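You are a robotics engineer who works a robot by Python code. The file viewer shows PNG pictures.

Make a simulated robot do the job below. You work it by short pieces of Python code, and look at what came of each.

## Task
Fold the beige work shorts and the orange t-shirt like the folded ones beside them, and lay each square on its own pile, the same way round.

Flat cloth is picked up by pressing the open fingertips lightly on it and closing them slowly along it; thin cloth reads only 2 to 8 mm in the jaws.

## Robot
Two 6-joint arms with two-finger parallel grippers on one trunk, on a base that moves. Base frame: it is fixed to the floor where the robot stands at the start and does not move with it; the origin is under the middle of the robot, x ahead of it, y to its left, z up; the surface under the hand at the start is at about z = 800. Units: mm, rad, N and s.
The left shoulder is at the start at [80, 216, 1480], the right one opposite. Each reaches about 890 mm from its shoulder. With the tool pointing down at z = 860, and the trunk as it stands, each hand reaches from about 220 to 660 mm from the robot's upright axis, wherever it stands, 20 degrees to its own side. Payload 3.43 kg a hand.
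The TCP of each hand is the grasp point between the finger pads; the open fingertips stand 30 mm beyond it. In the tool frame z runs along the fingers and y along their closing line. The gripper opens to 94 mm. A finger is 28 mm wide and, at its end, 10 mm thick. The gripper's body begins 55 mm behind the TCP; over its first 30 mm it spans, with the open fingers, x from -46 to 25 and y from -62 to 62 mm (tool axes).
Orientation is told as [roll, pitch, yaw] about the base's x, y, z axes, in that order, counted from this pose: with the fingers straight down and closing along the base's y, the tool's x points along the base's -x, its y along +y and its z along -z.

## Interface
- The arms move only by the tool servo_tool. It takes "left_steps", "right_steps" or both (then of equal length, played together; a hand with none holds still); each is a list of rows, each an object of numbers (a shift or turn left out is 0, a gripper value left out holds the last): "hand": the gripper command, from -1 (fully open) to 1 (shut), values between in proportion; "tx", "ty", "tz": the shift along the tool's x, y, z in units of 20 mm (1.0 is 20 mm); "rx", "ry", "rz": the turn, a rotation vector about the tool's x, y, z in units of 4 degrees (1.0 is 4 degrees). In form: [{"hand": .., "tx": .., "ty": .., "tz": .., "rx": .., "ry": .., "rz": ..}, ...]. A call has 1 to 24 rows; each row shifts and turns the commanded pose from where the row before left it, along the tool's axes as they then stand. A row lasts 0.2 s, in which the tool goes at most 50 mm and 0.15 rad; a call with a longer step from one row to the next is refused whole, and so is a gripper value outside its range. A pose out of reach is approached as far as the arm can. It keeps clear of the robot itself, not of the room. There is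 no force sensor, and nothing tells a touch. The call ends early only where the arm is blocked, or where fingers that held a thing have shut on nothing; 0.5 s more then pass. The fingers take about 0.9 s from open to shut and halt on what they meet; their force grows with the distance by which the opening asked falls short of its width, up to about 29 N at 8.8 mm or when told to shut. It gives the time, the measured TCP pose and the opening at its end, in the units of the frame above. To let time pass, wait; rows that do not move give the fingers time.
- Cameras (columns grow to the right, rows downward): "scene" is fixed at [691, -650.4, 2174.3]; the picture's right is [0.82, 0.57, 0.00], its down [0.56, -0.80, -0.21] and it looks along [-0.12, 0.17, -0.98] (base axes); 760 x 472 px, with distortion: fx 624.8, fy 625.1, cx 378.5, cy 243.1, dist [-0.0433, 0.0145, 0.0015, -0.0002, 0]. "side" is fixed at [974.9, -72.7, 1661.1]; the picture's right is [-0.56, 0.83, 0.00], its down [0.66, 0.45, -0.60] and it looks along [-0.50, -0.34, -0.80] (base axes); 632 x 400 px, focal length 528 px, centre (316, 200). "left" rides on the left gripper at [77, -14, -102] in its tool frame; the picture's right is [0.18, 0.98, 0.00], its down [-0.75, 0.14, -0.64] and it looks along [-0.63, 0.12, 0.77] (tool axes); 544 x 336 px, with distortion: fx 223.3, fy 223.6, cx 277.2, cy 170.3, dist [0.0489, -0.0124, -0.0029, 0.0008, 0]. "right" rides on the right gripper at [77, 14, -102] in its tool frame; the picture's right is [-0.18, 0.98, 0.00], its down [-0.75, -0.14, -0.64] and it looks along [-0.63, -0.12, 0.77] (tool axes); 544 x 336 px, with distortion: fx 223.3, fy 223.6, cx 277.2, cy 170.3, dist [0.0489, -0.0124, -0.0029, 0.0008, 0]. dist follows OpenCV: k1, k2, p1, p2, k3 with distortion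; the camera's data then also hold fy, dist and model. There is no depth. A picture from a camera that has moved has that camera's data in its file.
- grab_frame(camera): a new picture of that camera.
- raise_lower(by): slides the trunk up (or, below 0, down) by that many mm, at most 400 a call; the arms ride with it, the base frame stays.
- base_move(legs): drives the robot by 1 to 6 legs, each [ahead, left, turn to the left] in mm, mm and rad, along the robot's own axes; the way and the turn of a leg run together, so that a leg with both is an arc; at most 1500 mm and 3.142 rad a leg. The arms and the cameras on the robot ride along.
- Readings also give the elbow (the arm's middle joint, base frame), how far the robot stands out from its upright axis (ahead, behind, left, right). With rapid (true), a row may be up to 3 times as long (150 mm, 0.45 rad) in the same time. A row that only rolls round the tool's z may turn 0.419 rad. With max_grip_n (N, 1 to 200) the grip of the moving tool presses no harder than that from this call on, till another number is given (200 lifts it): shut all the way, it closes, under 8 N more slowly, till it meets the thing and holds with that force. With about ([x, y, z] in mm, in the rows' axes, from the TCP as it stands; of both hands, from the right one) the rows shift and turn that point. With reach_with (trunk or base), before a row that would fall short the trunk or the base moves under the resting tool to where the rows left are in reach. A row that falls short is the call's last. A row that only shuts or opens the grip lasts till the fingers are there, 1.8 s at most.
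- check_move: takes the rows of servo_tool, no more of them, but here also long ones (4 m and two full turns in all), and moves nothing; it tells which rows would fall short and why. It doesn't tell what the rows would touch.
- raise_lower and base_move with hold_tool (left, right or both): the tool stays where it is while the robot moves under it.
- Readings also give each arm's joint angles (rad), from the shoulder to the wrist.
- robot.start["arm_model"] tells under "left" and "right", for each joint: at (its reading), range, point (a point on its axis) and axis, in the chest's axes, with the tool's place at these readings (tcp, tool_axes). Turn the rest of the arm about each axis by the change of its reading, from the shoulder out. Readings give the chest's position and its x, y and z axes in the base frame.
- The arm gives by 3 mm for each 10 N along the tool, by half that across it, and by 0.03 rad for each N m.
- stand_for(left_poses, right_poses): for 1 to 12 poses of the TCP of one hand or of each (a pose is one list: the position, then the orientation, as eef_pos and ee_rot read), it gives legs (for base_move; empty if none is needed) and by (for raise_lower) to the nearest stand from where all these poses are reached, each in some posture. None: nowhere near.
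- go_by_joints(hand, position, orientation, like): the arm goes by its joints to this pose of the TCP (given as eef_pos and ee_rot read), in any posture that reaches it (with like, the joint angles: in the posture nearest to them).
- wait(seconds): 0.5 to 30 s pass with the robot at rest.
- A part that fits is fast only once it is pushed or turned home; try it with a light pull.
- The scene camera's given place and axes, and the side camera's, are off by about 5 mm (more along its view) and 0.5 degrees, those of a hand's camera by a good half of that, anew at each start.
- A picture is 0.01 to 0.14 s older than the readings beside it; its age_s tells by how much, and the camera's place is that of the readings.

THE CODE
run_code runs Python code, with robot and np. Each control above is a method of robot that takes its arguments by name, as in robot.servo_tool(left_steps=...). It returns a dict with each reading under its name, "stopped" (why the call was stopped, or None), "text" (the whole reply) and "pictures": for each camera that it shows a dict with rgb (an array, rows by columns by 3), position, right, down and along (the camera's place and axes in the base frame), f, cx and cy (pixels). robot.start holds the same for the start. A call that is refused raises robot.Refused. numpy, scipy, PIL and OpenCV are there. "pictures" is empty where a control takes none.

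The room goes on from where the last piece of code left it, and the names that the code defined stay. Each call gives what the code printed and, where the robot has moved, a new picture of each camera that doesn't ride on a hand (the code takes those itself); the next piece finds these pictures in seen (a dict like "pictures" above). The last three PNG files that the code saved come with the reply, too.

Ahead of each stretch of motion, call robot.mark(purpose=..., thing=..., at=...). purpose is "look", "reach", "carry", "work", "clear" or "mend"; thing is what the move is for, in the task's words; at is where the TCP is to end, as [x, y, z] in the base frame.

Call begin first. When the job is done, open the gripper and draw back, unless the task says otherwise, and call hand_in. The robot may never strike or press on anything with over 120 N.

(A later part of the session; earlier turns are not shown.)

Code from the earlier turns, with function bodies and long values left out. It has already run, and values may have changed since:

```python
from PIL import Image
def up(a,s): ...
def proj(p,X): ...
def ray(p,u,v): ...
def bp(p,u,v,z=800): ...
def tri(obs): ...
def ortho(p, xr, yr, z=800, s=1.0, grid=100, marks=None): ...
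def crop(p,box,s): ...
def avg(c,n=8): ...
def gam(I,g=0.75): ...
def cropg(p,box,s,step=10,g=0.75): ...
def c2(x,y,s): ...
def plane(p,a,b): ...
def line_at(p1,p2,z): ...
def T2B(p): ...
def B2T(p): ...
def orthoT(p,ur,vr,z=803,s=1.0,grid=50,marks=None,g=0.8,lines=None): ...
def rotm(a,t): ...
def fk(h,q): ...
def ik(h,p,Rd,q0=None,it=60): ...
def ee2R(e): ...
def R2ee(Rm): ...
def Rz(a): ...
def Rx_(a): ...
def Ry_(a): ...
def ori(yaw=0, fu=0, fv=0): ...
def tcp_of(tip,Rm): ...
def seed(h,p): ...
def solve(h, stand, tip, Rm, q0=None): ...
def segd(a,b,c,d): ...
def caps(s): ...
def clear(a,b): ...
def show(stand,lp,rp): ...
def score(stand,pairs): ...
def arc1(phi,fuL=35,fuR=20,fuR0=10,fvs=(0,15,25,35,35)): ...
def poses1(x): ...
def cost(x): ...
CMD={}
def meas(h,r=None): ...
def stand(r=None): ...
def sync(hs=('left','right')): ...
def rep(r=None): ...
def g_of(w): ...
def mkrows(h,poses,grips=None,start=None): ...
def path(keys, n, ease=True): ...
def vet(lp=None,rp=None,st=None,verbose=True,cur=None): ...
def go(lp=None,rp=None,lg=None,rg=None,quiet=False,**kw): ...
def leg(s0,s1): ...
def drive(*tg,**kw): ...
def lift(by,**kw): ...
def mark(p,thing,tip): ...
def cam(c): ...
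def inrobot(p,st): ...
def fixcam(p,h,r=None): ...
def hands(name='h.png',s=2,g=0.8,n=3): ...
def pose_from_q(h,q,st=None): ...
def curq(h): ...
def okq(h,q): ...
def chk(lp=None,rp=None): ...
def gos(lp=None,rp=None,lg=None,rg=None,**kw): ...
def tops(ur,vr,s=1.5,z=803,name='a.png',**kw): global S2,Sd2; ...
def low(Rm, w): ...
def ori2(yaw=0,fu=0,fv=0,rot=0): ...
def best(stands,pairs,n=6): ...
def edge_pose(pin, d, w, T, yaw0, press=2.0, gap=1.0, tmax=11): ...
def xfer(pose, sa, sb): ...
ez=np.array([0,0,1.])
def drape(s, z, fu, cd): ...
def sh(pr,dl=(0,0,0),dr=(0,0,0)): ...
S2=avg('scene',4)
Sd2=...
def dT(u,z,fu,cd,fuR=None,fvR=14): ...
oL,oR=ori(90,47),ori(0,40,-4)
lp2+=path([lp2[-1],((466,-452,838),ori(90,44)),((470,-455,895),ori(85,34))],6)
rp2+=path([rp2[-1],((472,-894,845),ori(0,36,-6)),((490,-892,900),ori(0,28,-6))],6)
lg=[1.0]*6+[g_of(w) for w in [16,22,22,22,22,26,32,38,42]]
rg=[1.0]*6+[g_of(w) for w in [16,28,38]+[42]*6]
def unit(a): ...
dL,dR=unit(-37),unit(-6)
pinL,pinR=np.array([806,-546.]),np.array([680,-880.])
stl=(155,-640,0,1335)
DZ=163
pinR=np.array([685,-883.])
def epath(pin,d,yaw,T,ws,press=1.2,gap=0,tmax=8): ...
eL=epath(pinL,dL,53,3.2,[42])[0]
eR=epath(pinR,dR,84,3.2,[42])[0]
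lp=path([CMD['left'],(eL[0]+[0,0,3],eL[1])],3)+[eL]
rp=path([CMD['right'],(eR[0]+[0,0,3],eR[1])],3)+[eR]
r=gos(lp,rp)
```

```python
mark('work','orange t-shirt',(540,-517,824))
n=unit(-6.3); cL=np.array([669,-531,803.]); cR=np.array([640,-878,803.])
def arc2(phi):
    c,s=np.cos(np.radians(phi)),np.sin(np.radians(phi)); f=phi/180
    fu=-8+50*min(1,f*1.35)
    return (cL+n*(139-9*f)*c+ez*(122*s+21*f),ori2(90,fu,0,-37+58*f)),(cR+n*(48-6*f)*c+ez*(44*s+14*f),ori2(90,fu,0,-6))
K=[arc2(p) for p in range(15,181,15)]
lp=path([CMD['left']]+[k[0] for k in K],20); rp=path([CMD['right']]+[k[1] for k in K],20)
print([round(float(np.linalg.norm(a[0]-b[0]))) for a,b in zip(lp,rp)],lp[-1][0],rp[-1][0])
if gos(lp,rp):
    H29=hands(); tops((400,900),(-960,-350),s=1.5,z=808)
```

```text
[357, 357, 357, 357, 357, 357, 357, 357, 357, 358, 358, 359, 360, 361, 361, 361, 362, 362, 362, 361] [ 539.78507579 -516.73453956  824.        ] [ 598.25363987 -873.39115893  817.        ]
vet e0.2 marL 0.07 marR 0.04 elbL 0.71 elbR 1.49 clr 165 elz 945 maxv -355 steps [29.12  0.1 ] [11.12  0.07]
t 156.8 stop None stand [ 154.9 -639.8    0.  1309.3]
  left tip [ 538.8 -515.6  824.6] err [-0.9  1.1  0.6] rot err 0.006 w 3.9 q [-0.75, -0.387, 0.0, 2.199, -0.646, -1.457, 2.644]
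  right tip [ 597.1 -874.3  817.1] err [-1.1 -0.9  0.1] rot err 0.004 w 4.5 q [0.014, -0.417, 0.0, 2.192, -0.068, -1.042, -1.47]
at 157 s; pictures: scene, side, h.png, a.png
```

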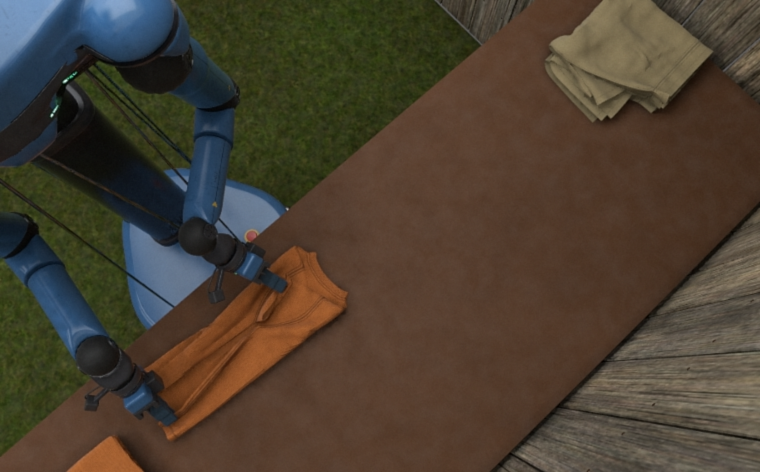

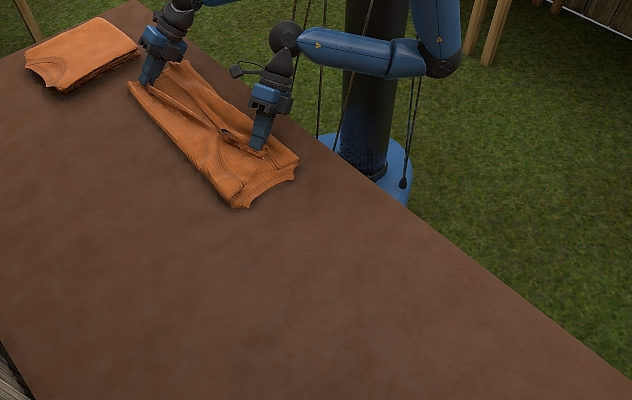

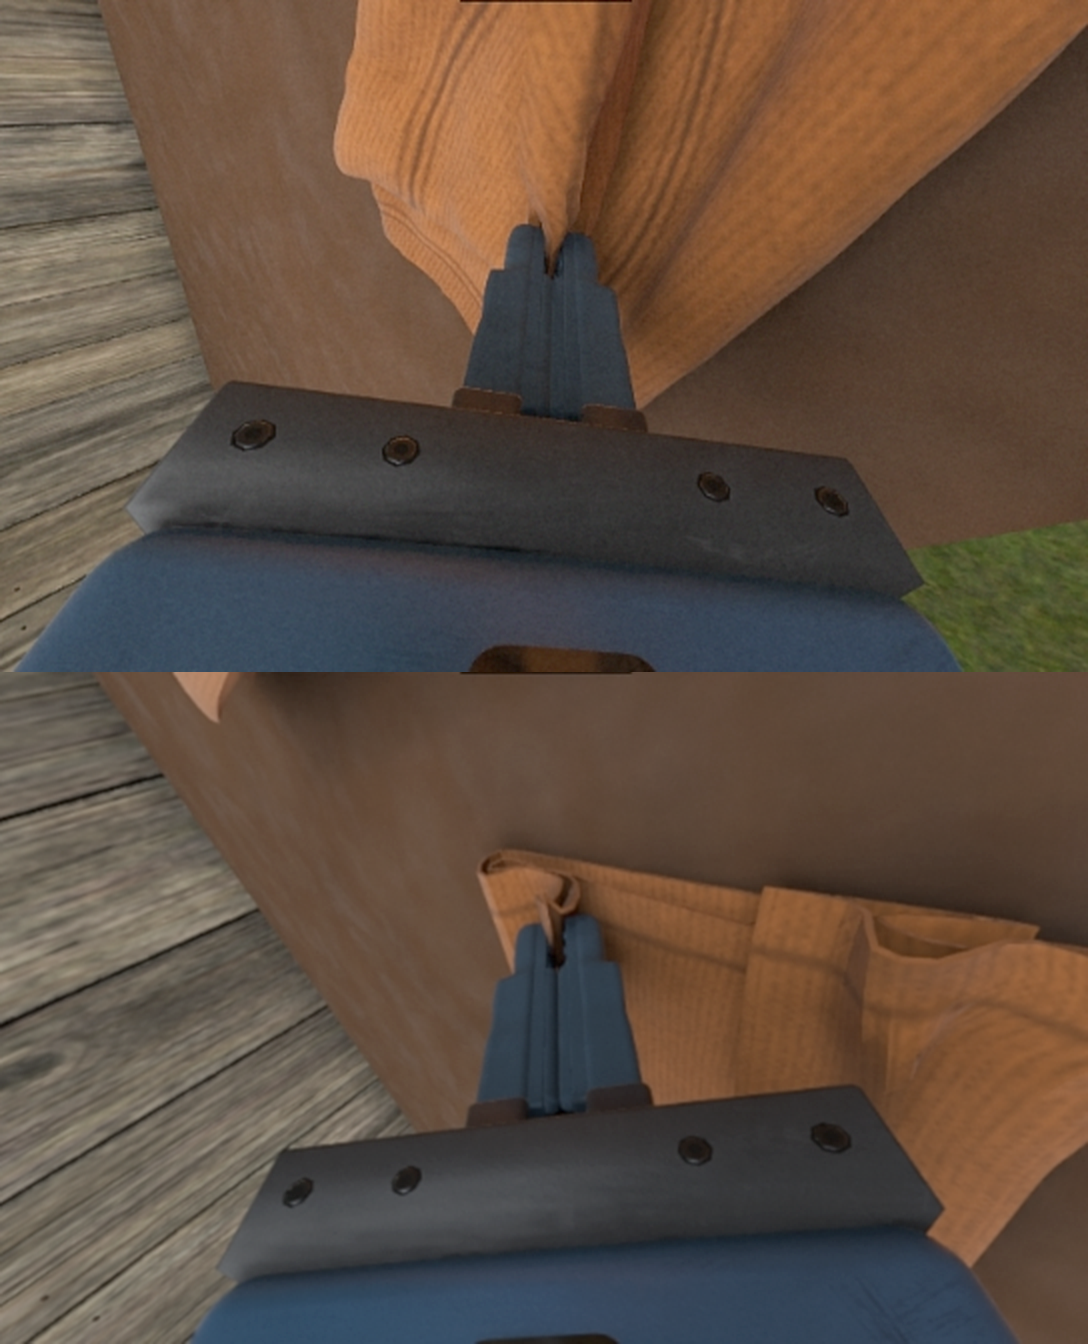

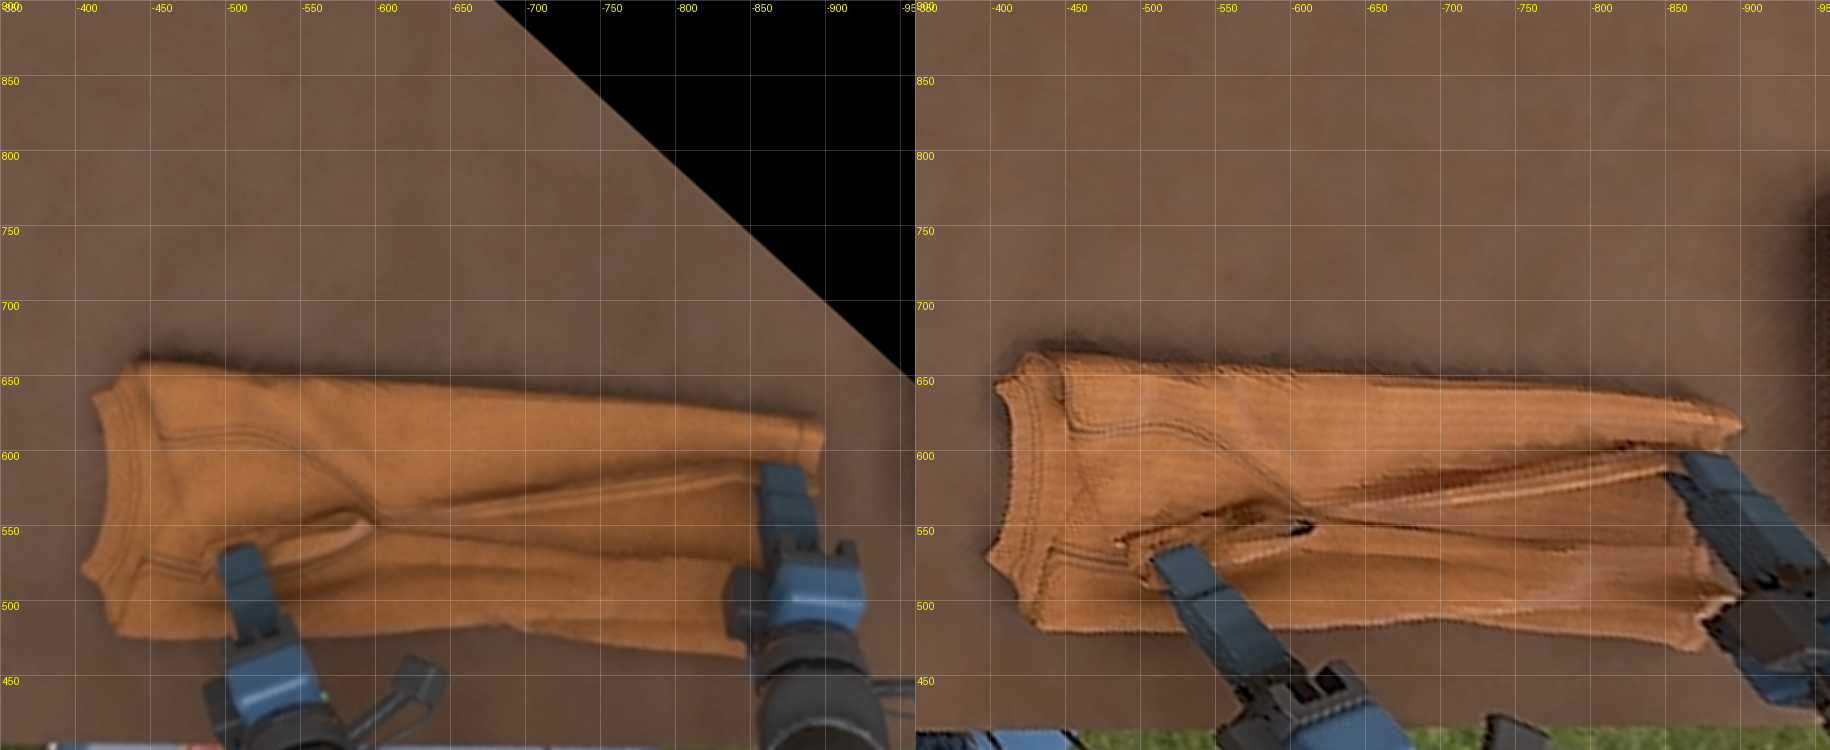

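```python
oL,oR=CMD['left'][1],CMD['right'][1]
lp=[((544,-517,829),oL),((553,-518,830),oL),((558,-518,826),oL)]
rp=[((599,-873,819),oR),((601,-874,819),oR),((602,-874,817),oR)]
lp+=[((558,-518,826),oL),((556,-519,828),oL),((550,-521,828),oL)]
rp+=[((602,-874,818),oR),((600,-874,820),oR),((594,-873,820),oR)]
lp+=path([lp[-1],((520,-530,834),ori2(90,40,0,16)),((520,-525,885),ori2(90,33,0,14))],7)
rp+=path([rp[-1],((562,-870,824),oR),((552,-868,885),ori2(80,34,0,-6))],7)
gs=[1.0]*3+[g_of(w) for w in [16,22,22,22,22,22,28,34,40,44]]
mark('clear','orange t-shirt',(520,-525,885))
if gos(lp,rp,gs,gs):
    H29=hands(); tops((400,900),(-960,-350),s=1.5,z=808)
```

```text
vet e0.2 marL 0.13 marR 0.09 elbL 2.17 elbR 2.18 clr 155 elz 955 maxv -344 steps [19.08  0.04] [23.15  0.08]
t 161.1 stop None stand [ 154.7 -639.7    0.  1309.3]
  left tip [ 518.7 -523.6  886.1] err [-1.3  1.4  1.1] rot err 0.006 w 43.8 q [-0.684, -0.346, 0.0, 2.442, -0.454, -1.705, 2.342]
  right tip [ 550.8 -868.5  885. ] err [-1.2 -0.5  0. ] rot err 0.002 w 44.4 q [-0.002, -0.415, 0.0, 2.477, -0.058, -1.47, -1.3]
at 161 s; pictures: scene, side, h.png, a.png
```

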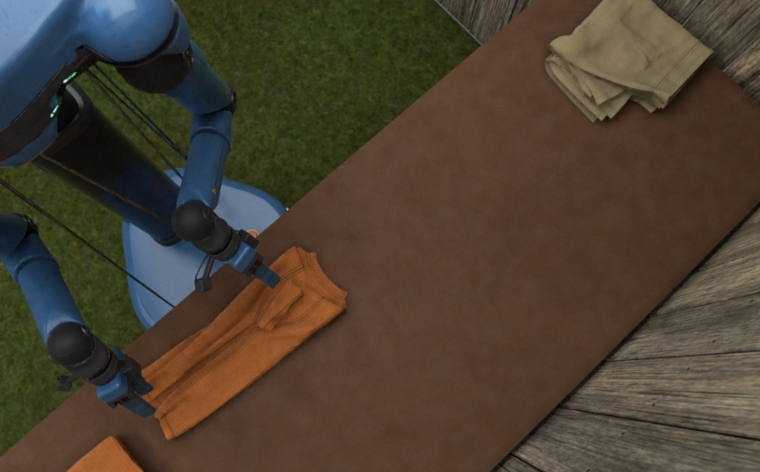

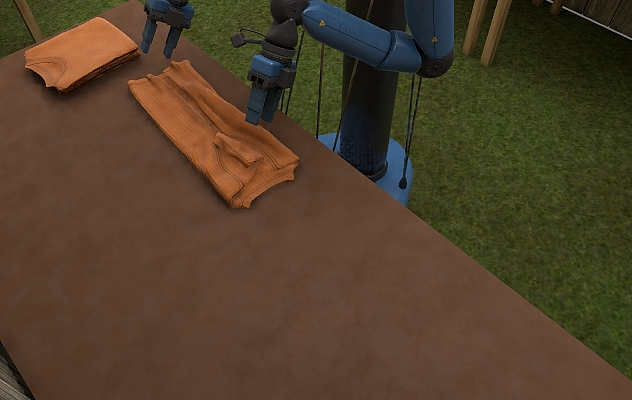

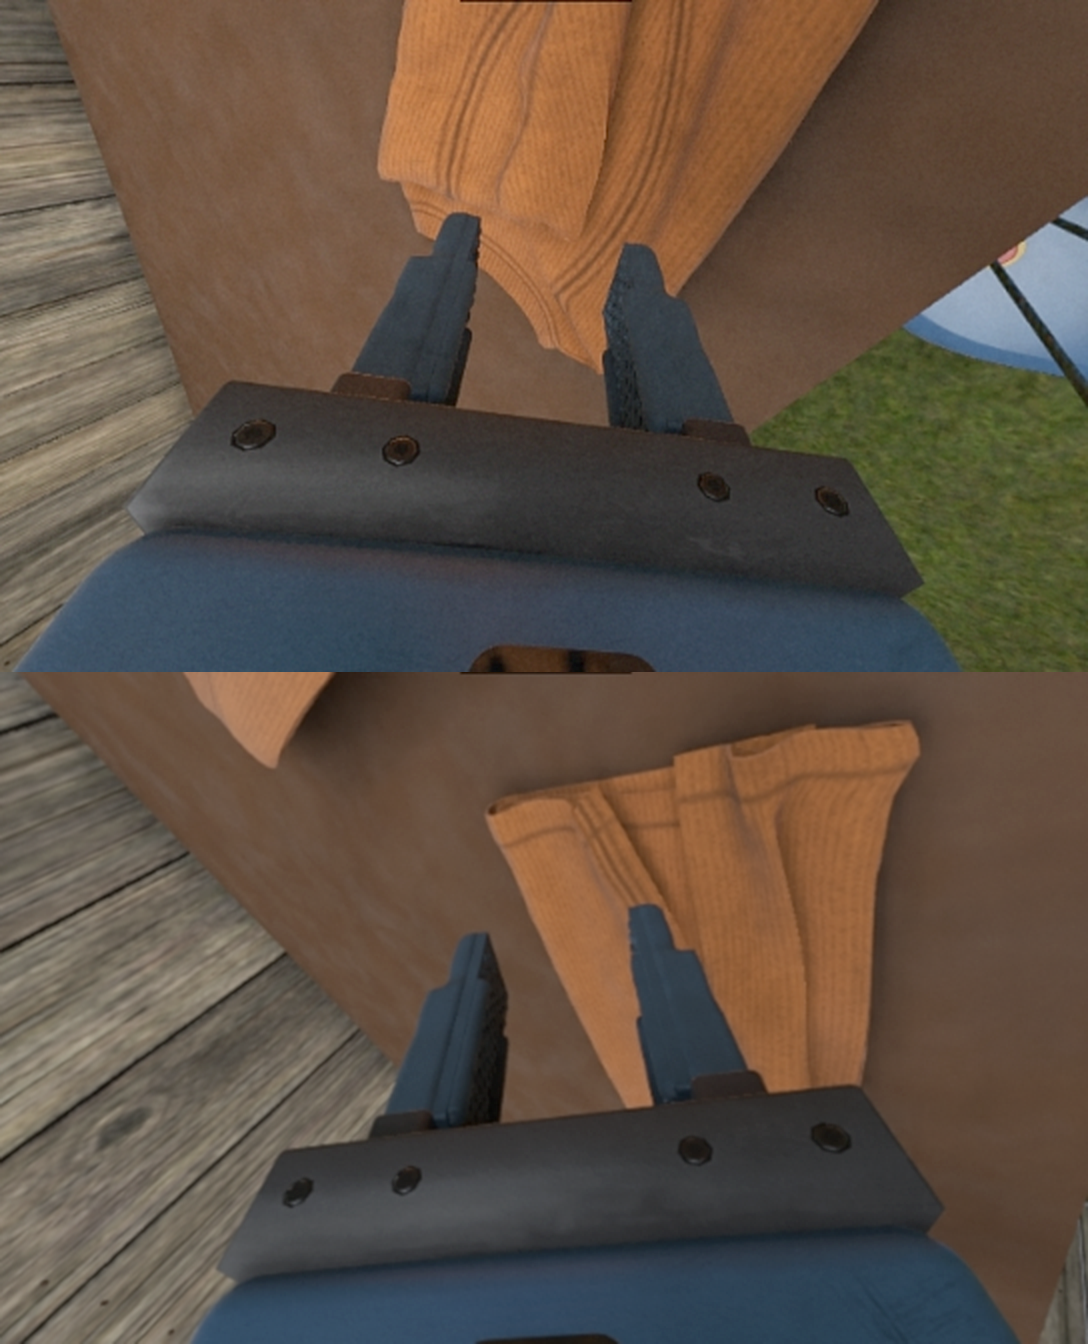

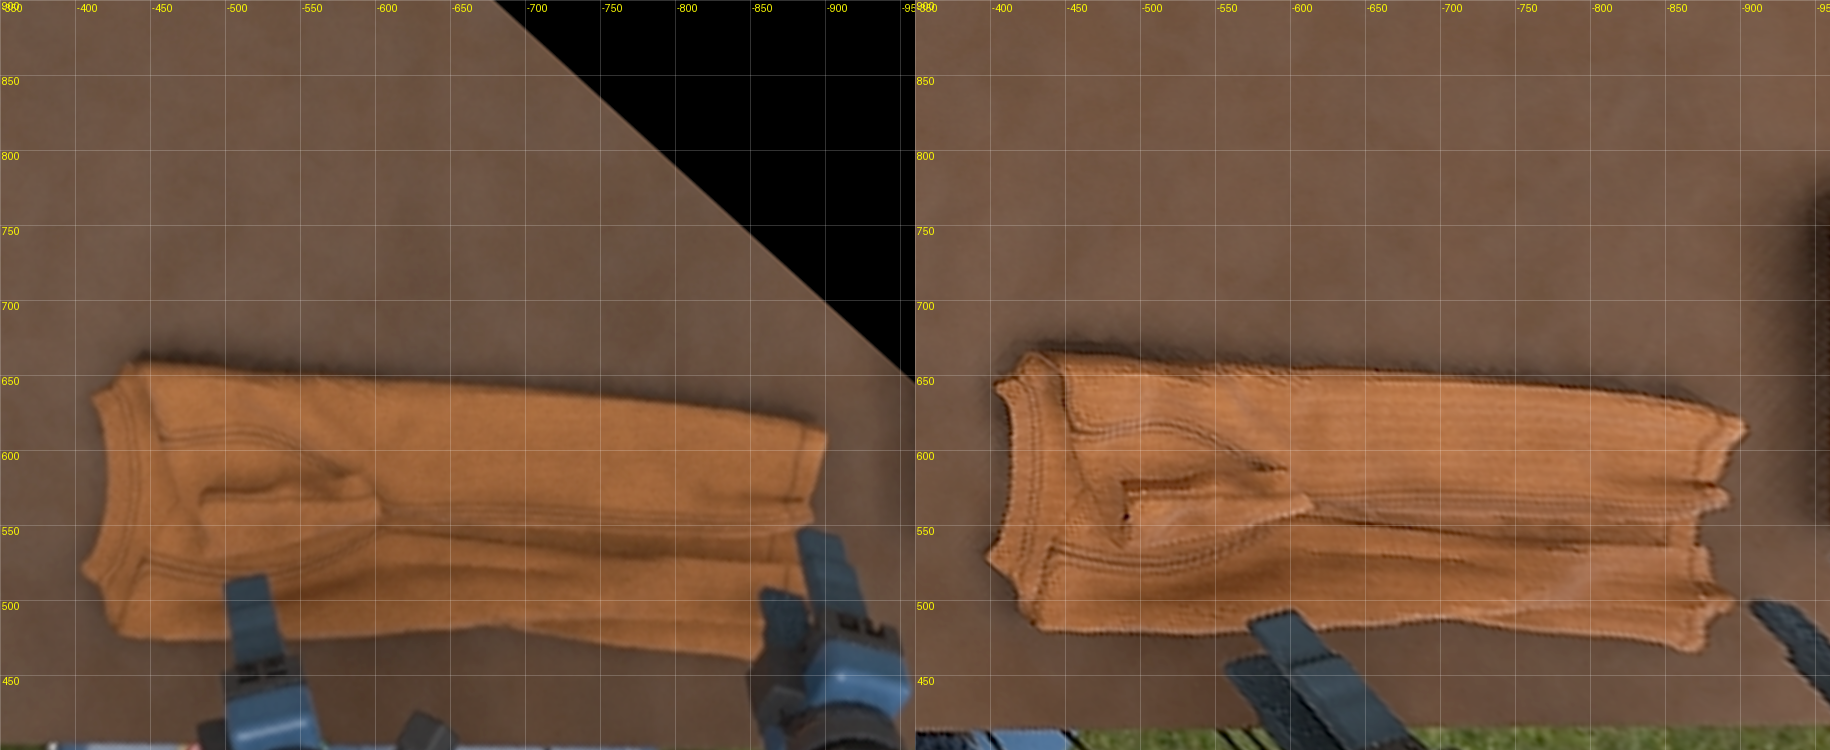

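```python
rep()
```

```text
t 161.1 stop None stand [ 154.7 -639.7    0.  1309.3]
  left tip [ 518.7 -523.6  886.1] err [-1.3  1.4  1.1] rot err 0.006 w 43.8 q [-0.684, -0.346, 0.0, 2.442, -0.454, -1.705, 2.342]
  right tip [ 550.8 -868.5  885. ] err [-1.2 -0.5  0. ] rot err 0.002 w 44.4 q [-0.002, -0.415, 0.0, 2.477, -0.058, -1.47, -1.3]
at 161 s; pictures: none, as the robot has not moved
```

```python
tops((400,850),(-1250,-350),s=1.1)
Image.fromarray(np.vstack([np.array(orthoT(p,(400,850),(-1250,-350),s=1.4,z=803)) for p in (S2,Sd2)])).save('a.png')
gam(Image.fromarray(np.array(up(Sd2['rgb'],2))),0.8).save('b.png')
hands('h.png')
```

```text
at 161 s; pictures: a.png, b.png, h.png
```

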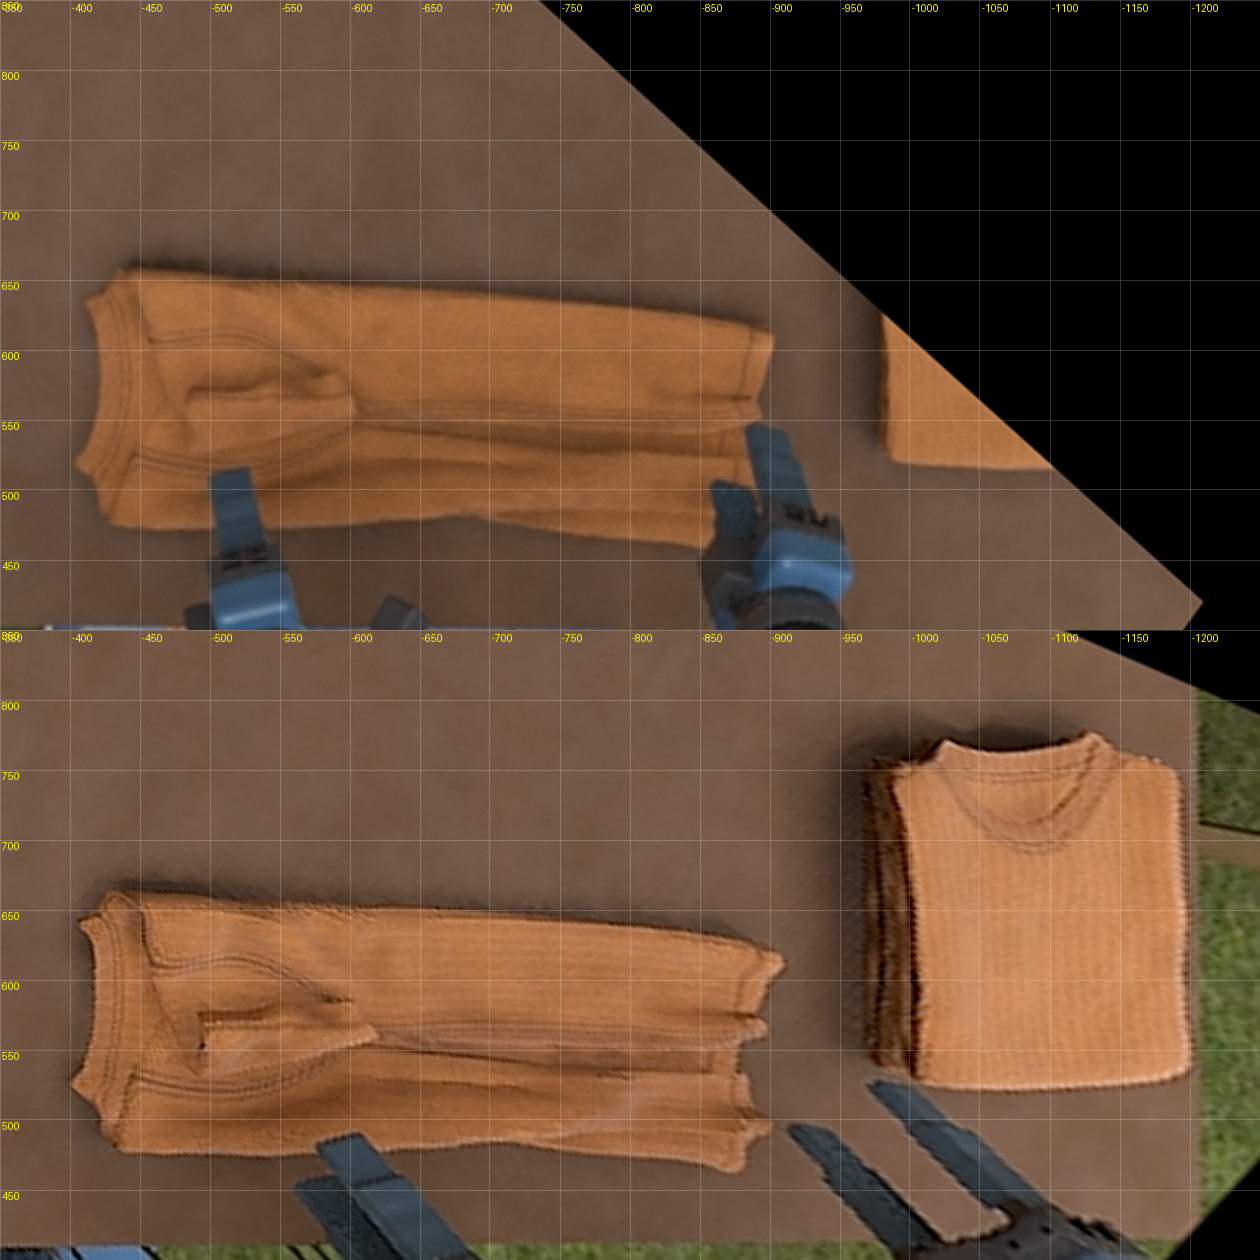

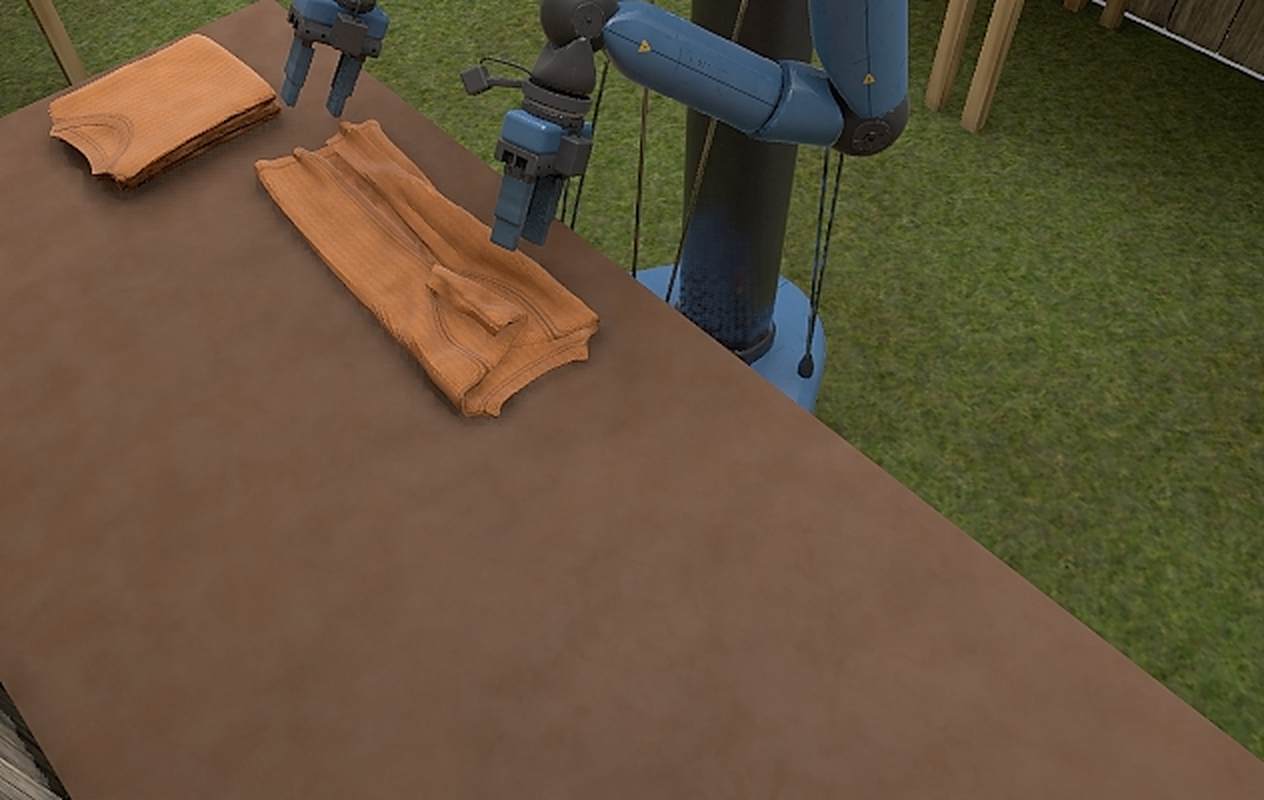

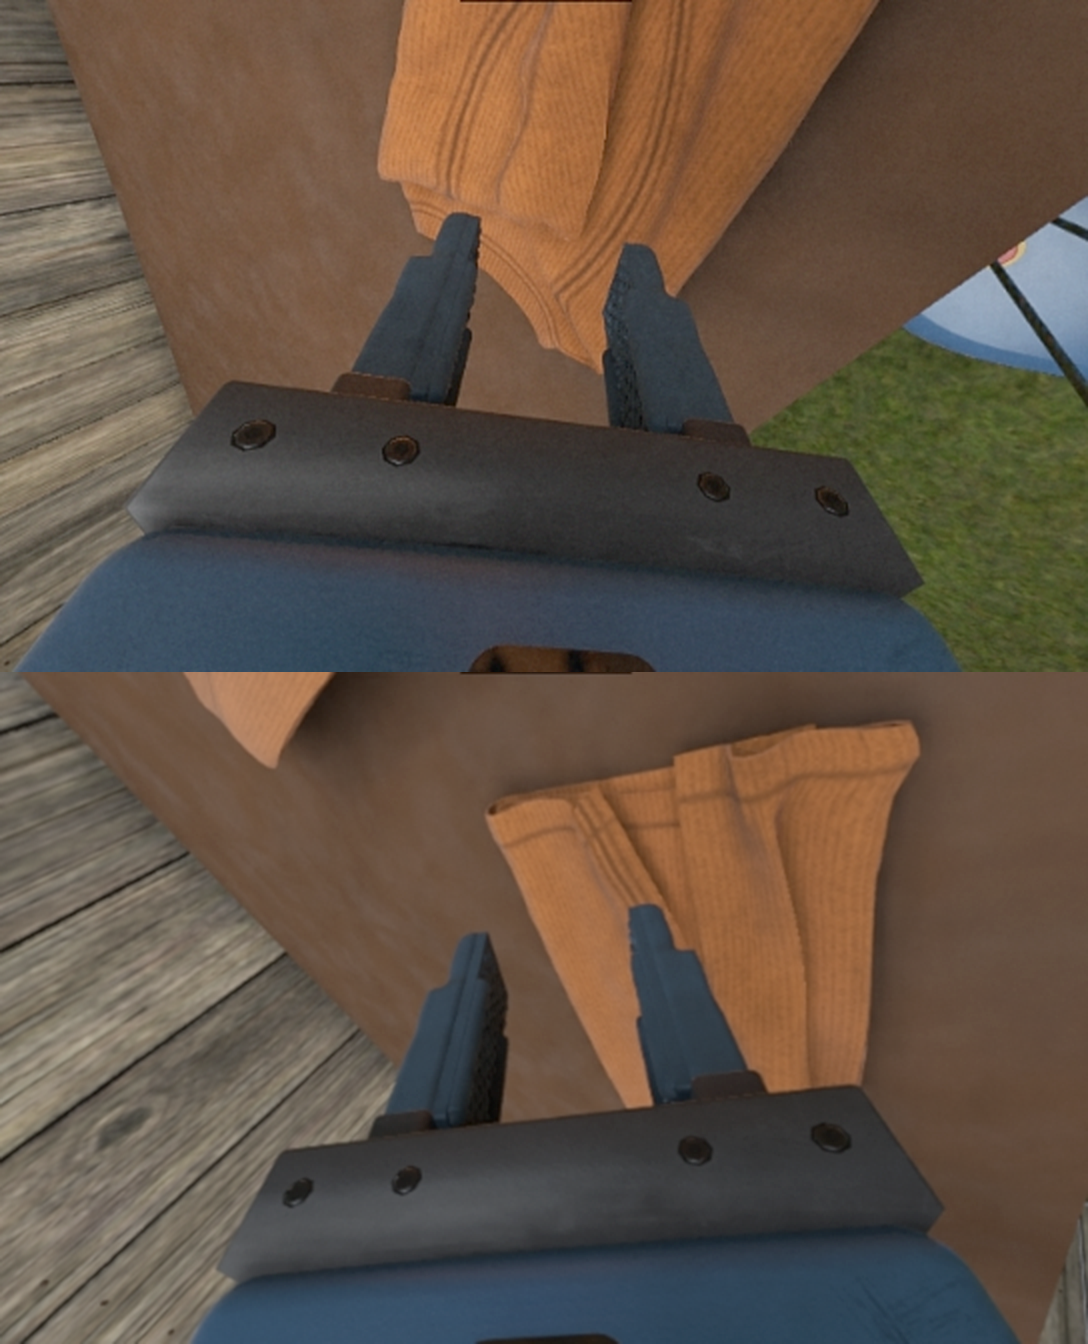

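```python
Lc,Rc=hands('h.png',n=4)
print(B2T(S2['position']),B2T(Sd2['position']),B2T(Rc['position']),B2T(Lc['position']))
cropg(Rc,(230,10,480,220),5).save('a.png') if True else None
cropg(Sd2,(115,45,315,215),6).save('b.png')
```

```text
[ 816.2388467  -483.99928216 2174.3       ] [ 967.28026486  141.71869744 1661.1       ] [ 446.60440185 -935.17823614  980.37448319] [ 476.38223191 -610.63510145 1002.6648233 ]
at 161 s; pictures: h.png, a.png, b.png
```

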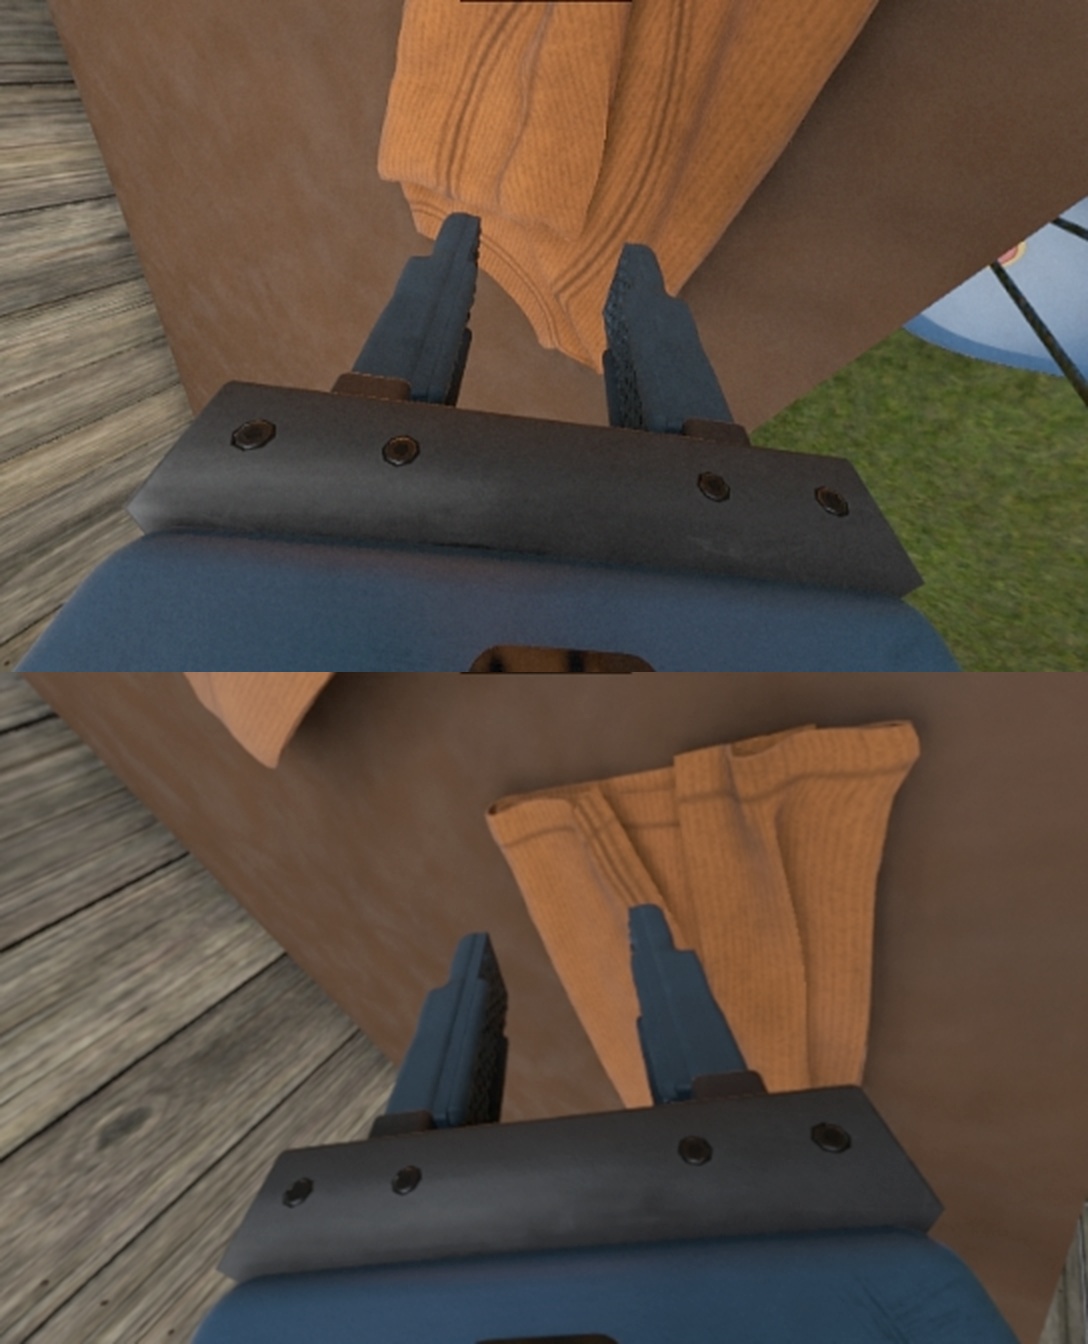

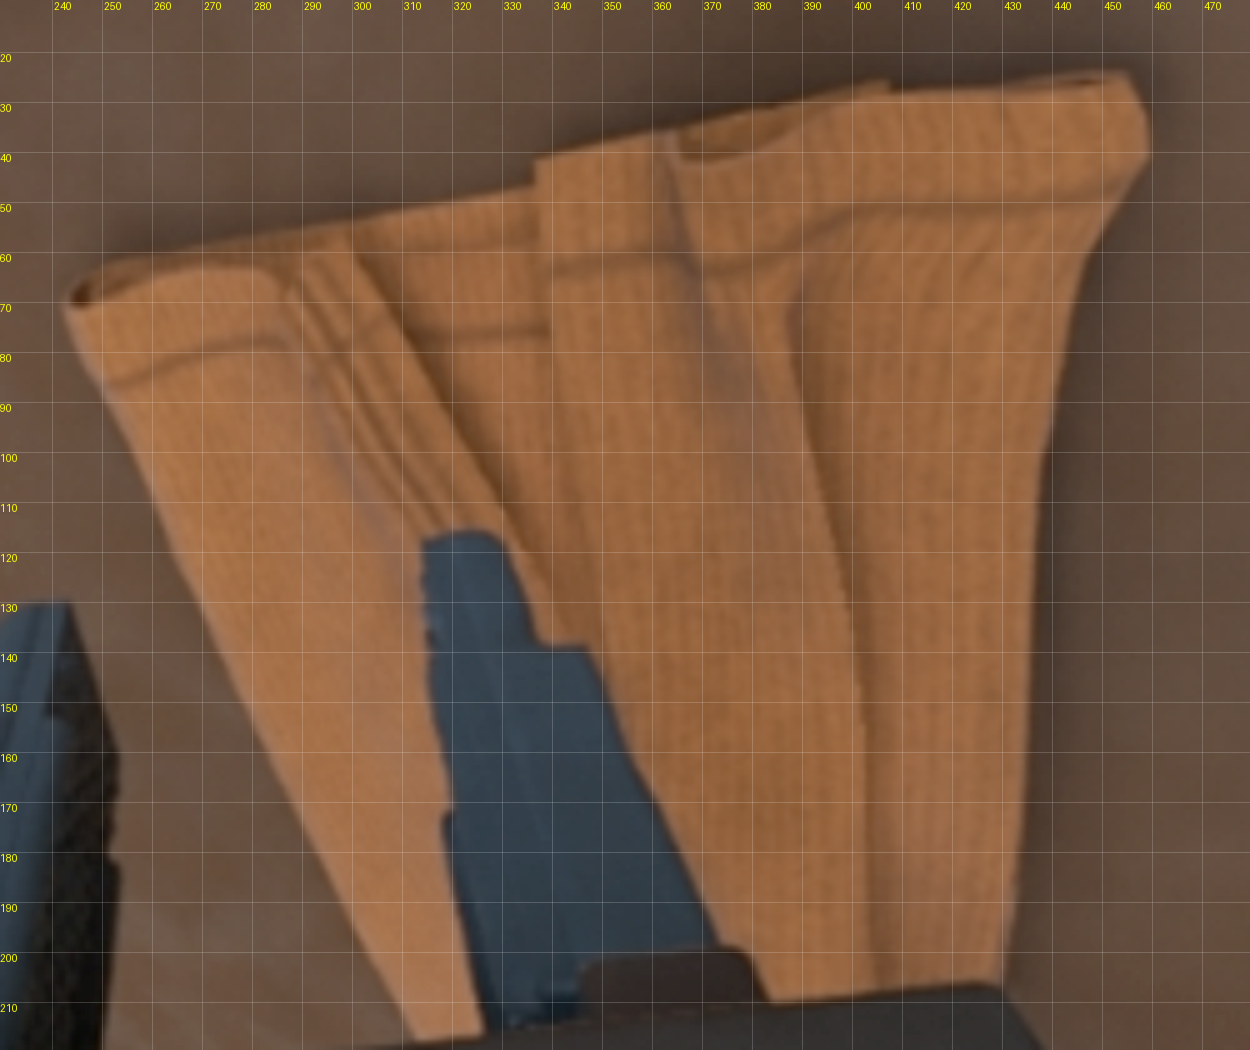

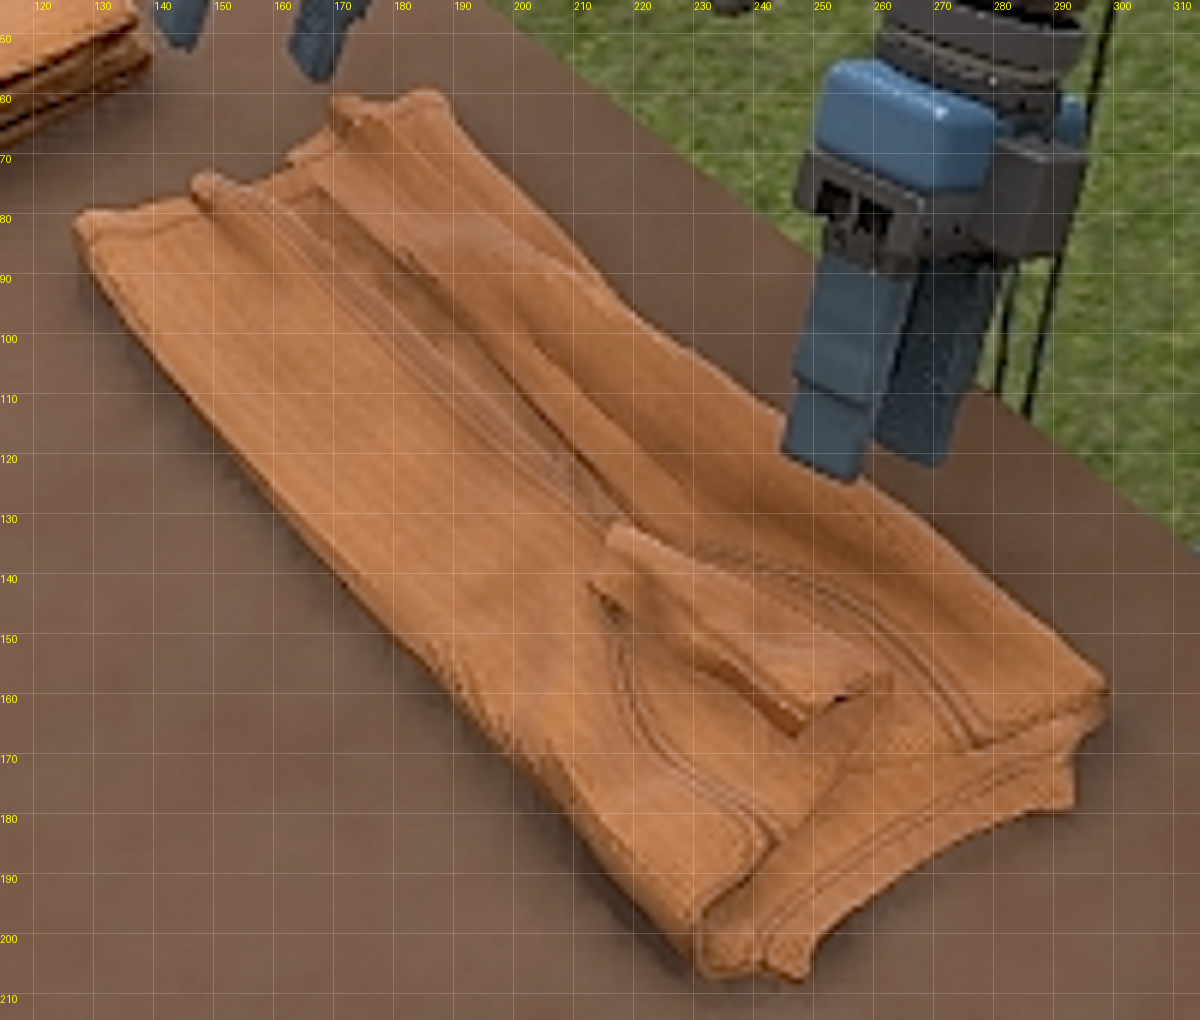

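```python
ims=[np.array(orthoT(p,(430,680),(-930,-380),s=2.2,z=805,grid=20)) for p in (S2,Rc,Lc)]
Image.fromarray(np.vstack(ims)).save('a.png')
for nm,(a,b) in dict(crest=((367,42),(171,61)),G=((337,41),(162.5,70.5)),F=((455,27),(186,60.5)),far=((243,69),(127.5,81)),farridge=((283,64),(148,74))).items():
    X,e=tri([(Rc,*a),(Sd2,*b)]); print(nm,B2T(X).round(1),e)
for px in [(407,26),(337,41),(337,47),(455,24),(458,40),(297,55),(250,61),(243,69)]:
    print(px,B2T(bp(Rc,*px,z=804)).round(1))
```

```text
crest [ 506. -888.  815.] [array([7.1, 1.3]), array([-1.9, -0. ])]
G [ 533.2 -891.2  799.1] [array([5.9, 1.3]), array([-1.9, -0.2])]
F [ 466.4 -878.1  800.5] [array([1.3, 0.2]), array([-0.3,  0.1])]
far [ 623.5 -899.8  815. ] [array([5.5, 1.3]), array([-2.2, -1. ])]
farridge [ 574.5 -890.9  813.8] [array([8.4, 2. ]), array([-3.1, -0.9])]
(407, 26) [ 489.7 -888.5  804. ]
(337, 41) [ 535.  -894.6  804. ]
(337, 47) [ 536.2 -890.7  804. ]
(455, 24) [ 466.6 -881.   804. ]
(458, 40) [ 465.2 -871.9  804. ]
(297, 55) [ 572.3 -895.3  804. ]
(250, 61) [ 627.2 -904.9  804. ]
(243, 69) [ 642.  -900.4  804. ]
at 161 s; pictures: a.png
```

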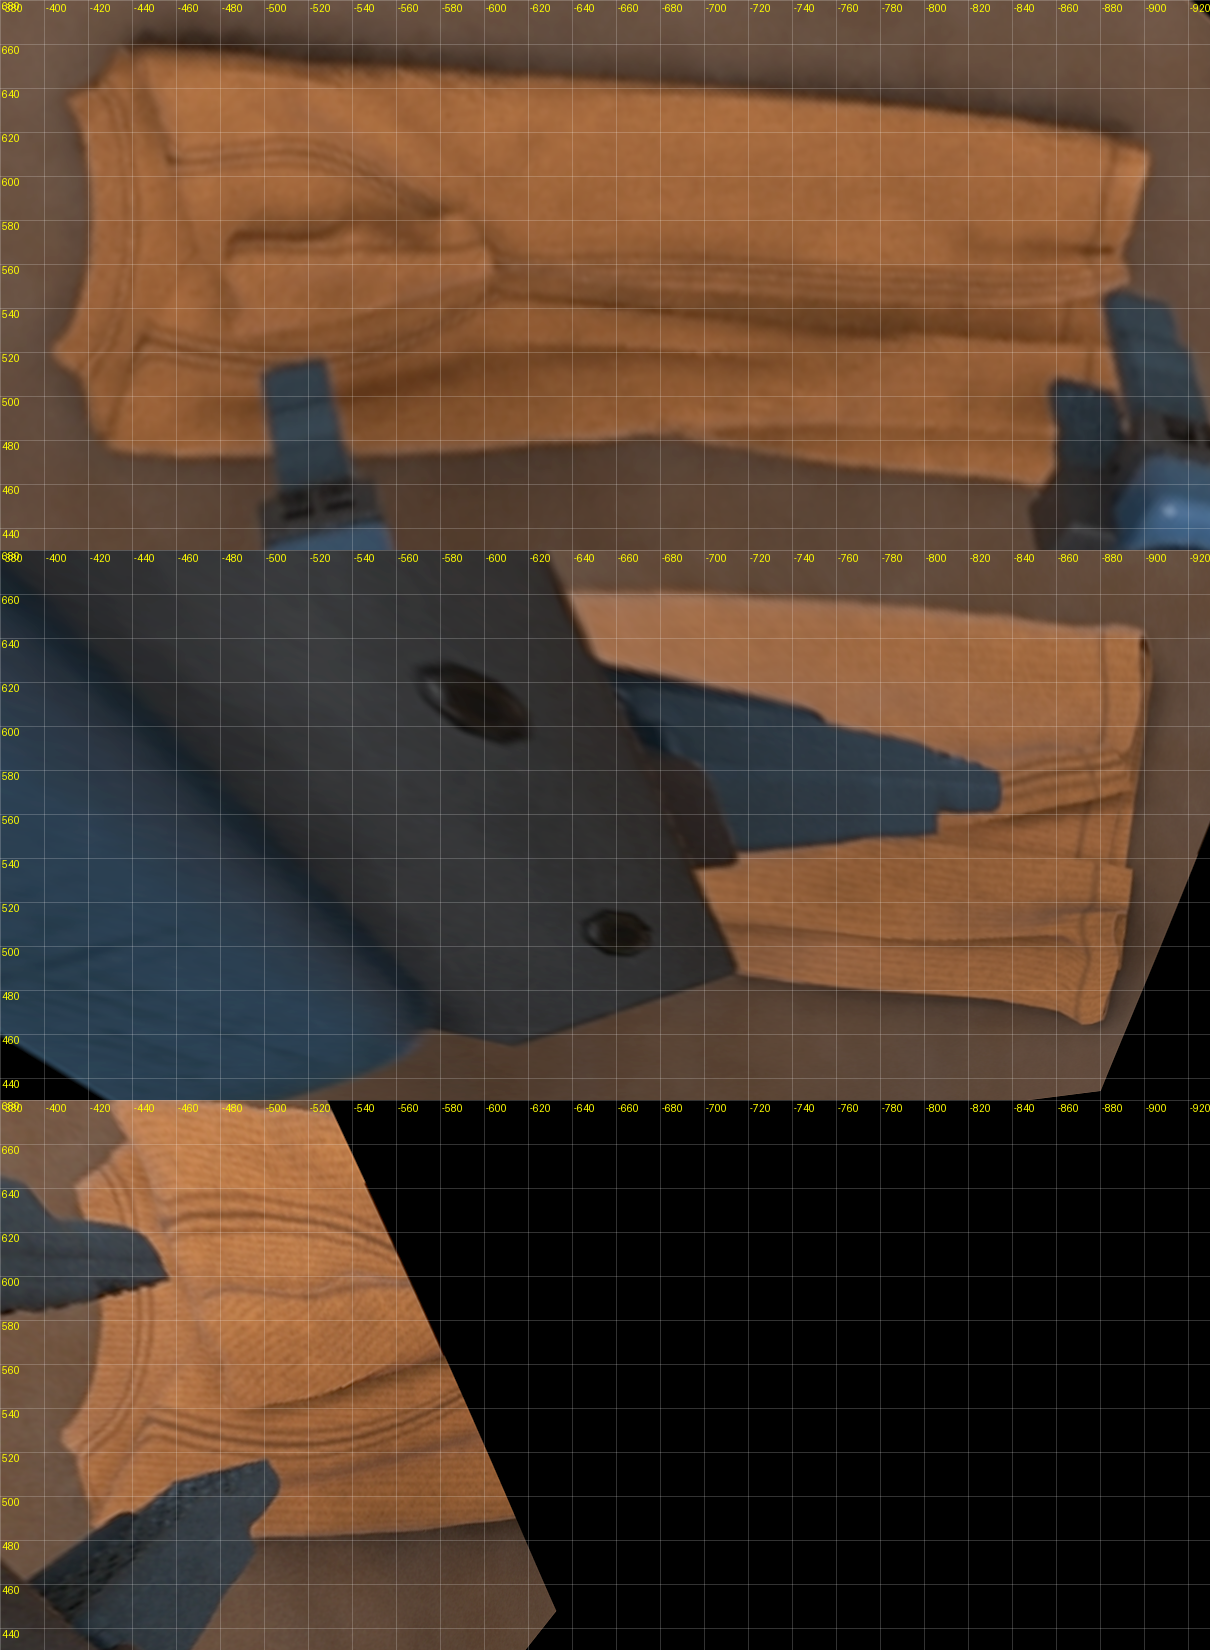

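```python
st=stand()
for cz in (1309,1400):
    s4=(st[0],st[1],0,cz)
    for (ul,ur,fu) in ((495,496,0),(466,447,25),(440,425,25)):
        print(cz,ul,show(s4,(np.array([ul,-645,810.]),ori(90,fu,0)),(np.array([ur,-835,810.]),ori(88,fu,0))))
```

```text
1309 495 L e0 q[-0.7   0.    2.    0.   -2.    2.27] m0.01 elz947 | R e0 q[-0.08 -0.22  2.21  0.   -2.   -1.46] m0.01 elz947 | clr 37
1309 466 L e0 q[-1.03 -0.25  2.17 -0.37 -1.68  2.52] m-0.05 elz949 | R e0 q[-0.18 -0.7   2.43 -0.08 -1.31 -1.36] m0.13 elz1008 | clr 39
1309 440 L e0 q[-1.12 -0.28  2.2  -0.39 -1.7   2.6 ] m-0.14 elz951 | R e0 q[-0.22 -0.77  2.46 -0.1  -1.26 -1.31] m0.11 elz1024 | clr 38
1400 495 L e0 q[-0.7  -0.04  1.75  0.   -1.71  2.27] m0.28 elz1037 | R e0 q[-0.08 -0.26  1.96  0.   -1.7  -1.46] m0.31 elz1041 | clr 37
1400 466 L e0 q[-1.03 -0.27  1.9  -0.38 -1.41  2.62] m-0.05 elz1041 | R e0 q[-0.18 -0.67  2.14 -0.09 -1.04 -1.33] m0.43 elz1094 | clr 39
1400 440 L e0 q[-1.12 -0.31  1.93 -0.39 -1.43  2.71] m-0.14 elz1043 | R e0 q[-0.22 -0.73  2.16 -0.11 -1.   -1.28] m0.41 elz1106 | clr 38
at 161 s; pictures: none, as the robot has not moved
```

```python
import itertools,time
A=np.array([-np.sin(np.radians(4.7)),-np.cos(np.radians(4.7)),0]) # collar -> hem
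def pr(v,z,fv,uc=None,half=62):
    c=np.array([573+(v+430)*np.tan(np.radians(4.7)),v,z]); n=np.array([-A[1],A[0],0])
    return ((c+half*n,Rz(-4.7)@ori(180,0,fv)),(c-half*n,Rz(-4.7)@ori(0,0,fv)))
P_h=pr(-865,803,6); P_a=pr(-655,1000,-12); P_e=pr(-450,815,-42); P_e2=pr(-400,850,-42); P_f=pr(-635,805,8)
print(P_h[0][0],P_h[1][0])
t0=time.time()
stands=[(u,v,h,z) for u in (130,190) for v in (-550,-450,-350,-250,-150) for h in (-35,-50,-65) for z in (1330,1420)]
print('all'); best(stands,[P_h,P_a,P_e],4)
print('start'); best(stands,[P_h,P_a],4)
print('end'); best(stands,[P_a,P_e,P_e2,P_f],4)
print(time.time()-t0)
```

```text
[ 599.02800788 -870.08018754  803.        ] [ 475.44497191 -859.91981246  803.        ]
all
(-0.55, (190, -450, -35, 1330))
(-0.57, (190, -450, -50, 1330))
(-0.58, (190, -350, -65, 1330))
(-0.74, (190, -450, -65, 1330))
start
(-0.18, (190, -450, -50, 1420))
(-0.18, (190, -450, -65, 1420))
(-0.25, (190, -550, -50, 1420))
(-0.26, (130, -550, -35, 1420))
end
(-0.37, (190, -150, -65, 1330))
(-0.39, (190, -250, -35, 1330))
(-0.45, (190, -250, -50, 1330))
(-0.47, (130, -250, -50, 1330))
2.7747631072998047
at 161 s; pictures: none, as the robot has not moved
```

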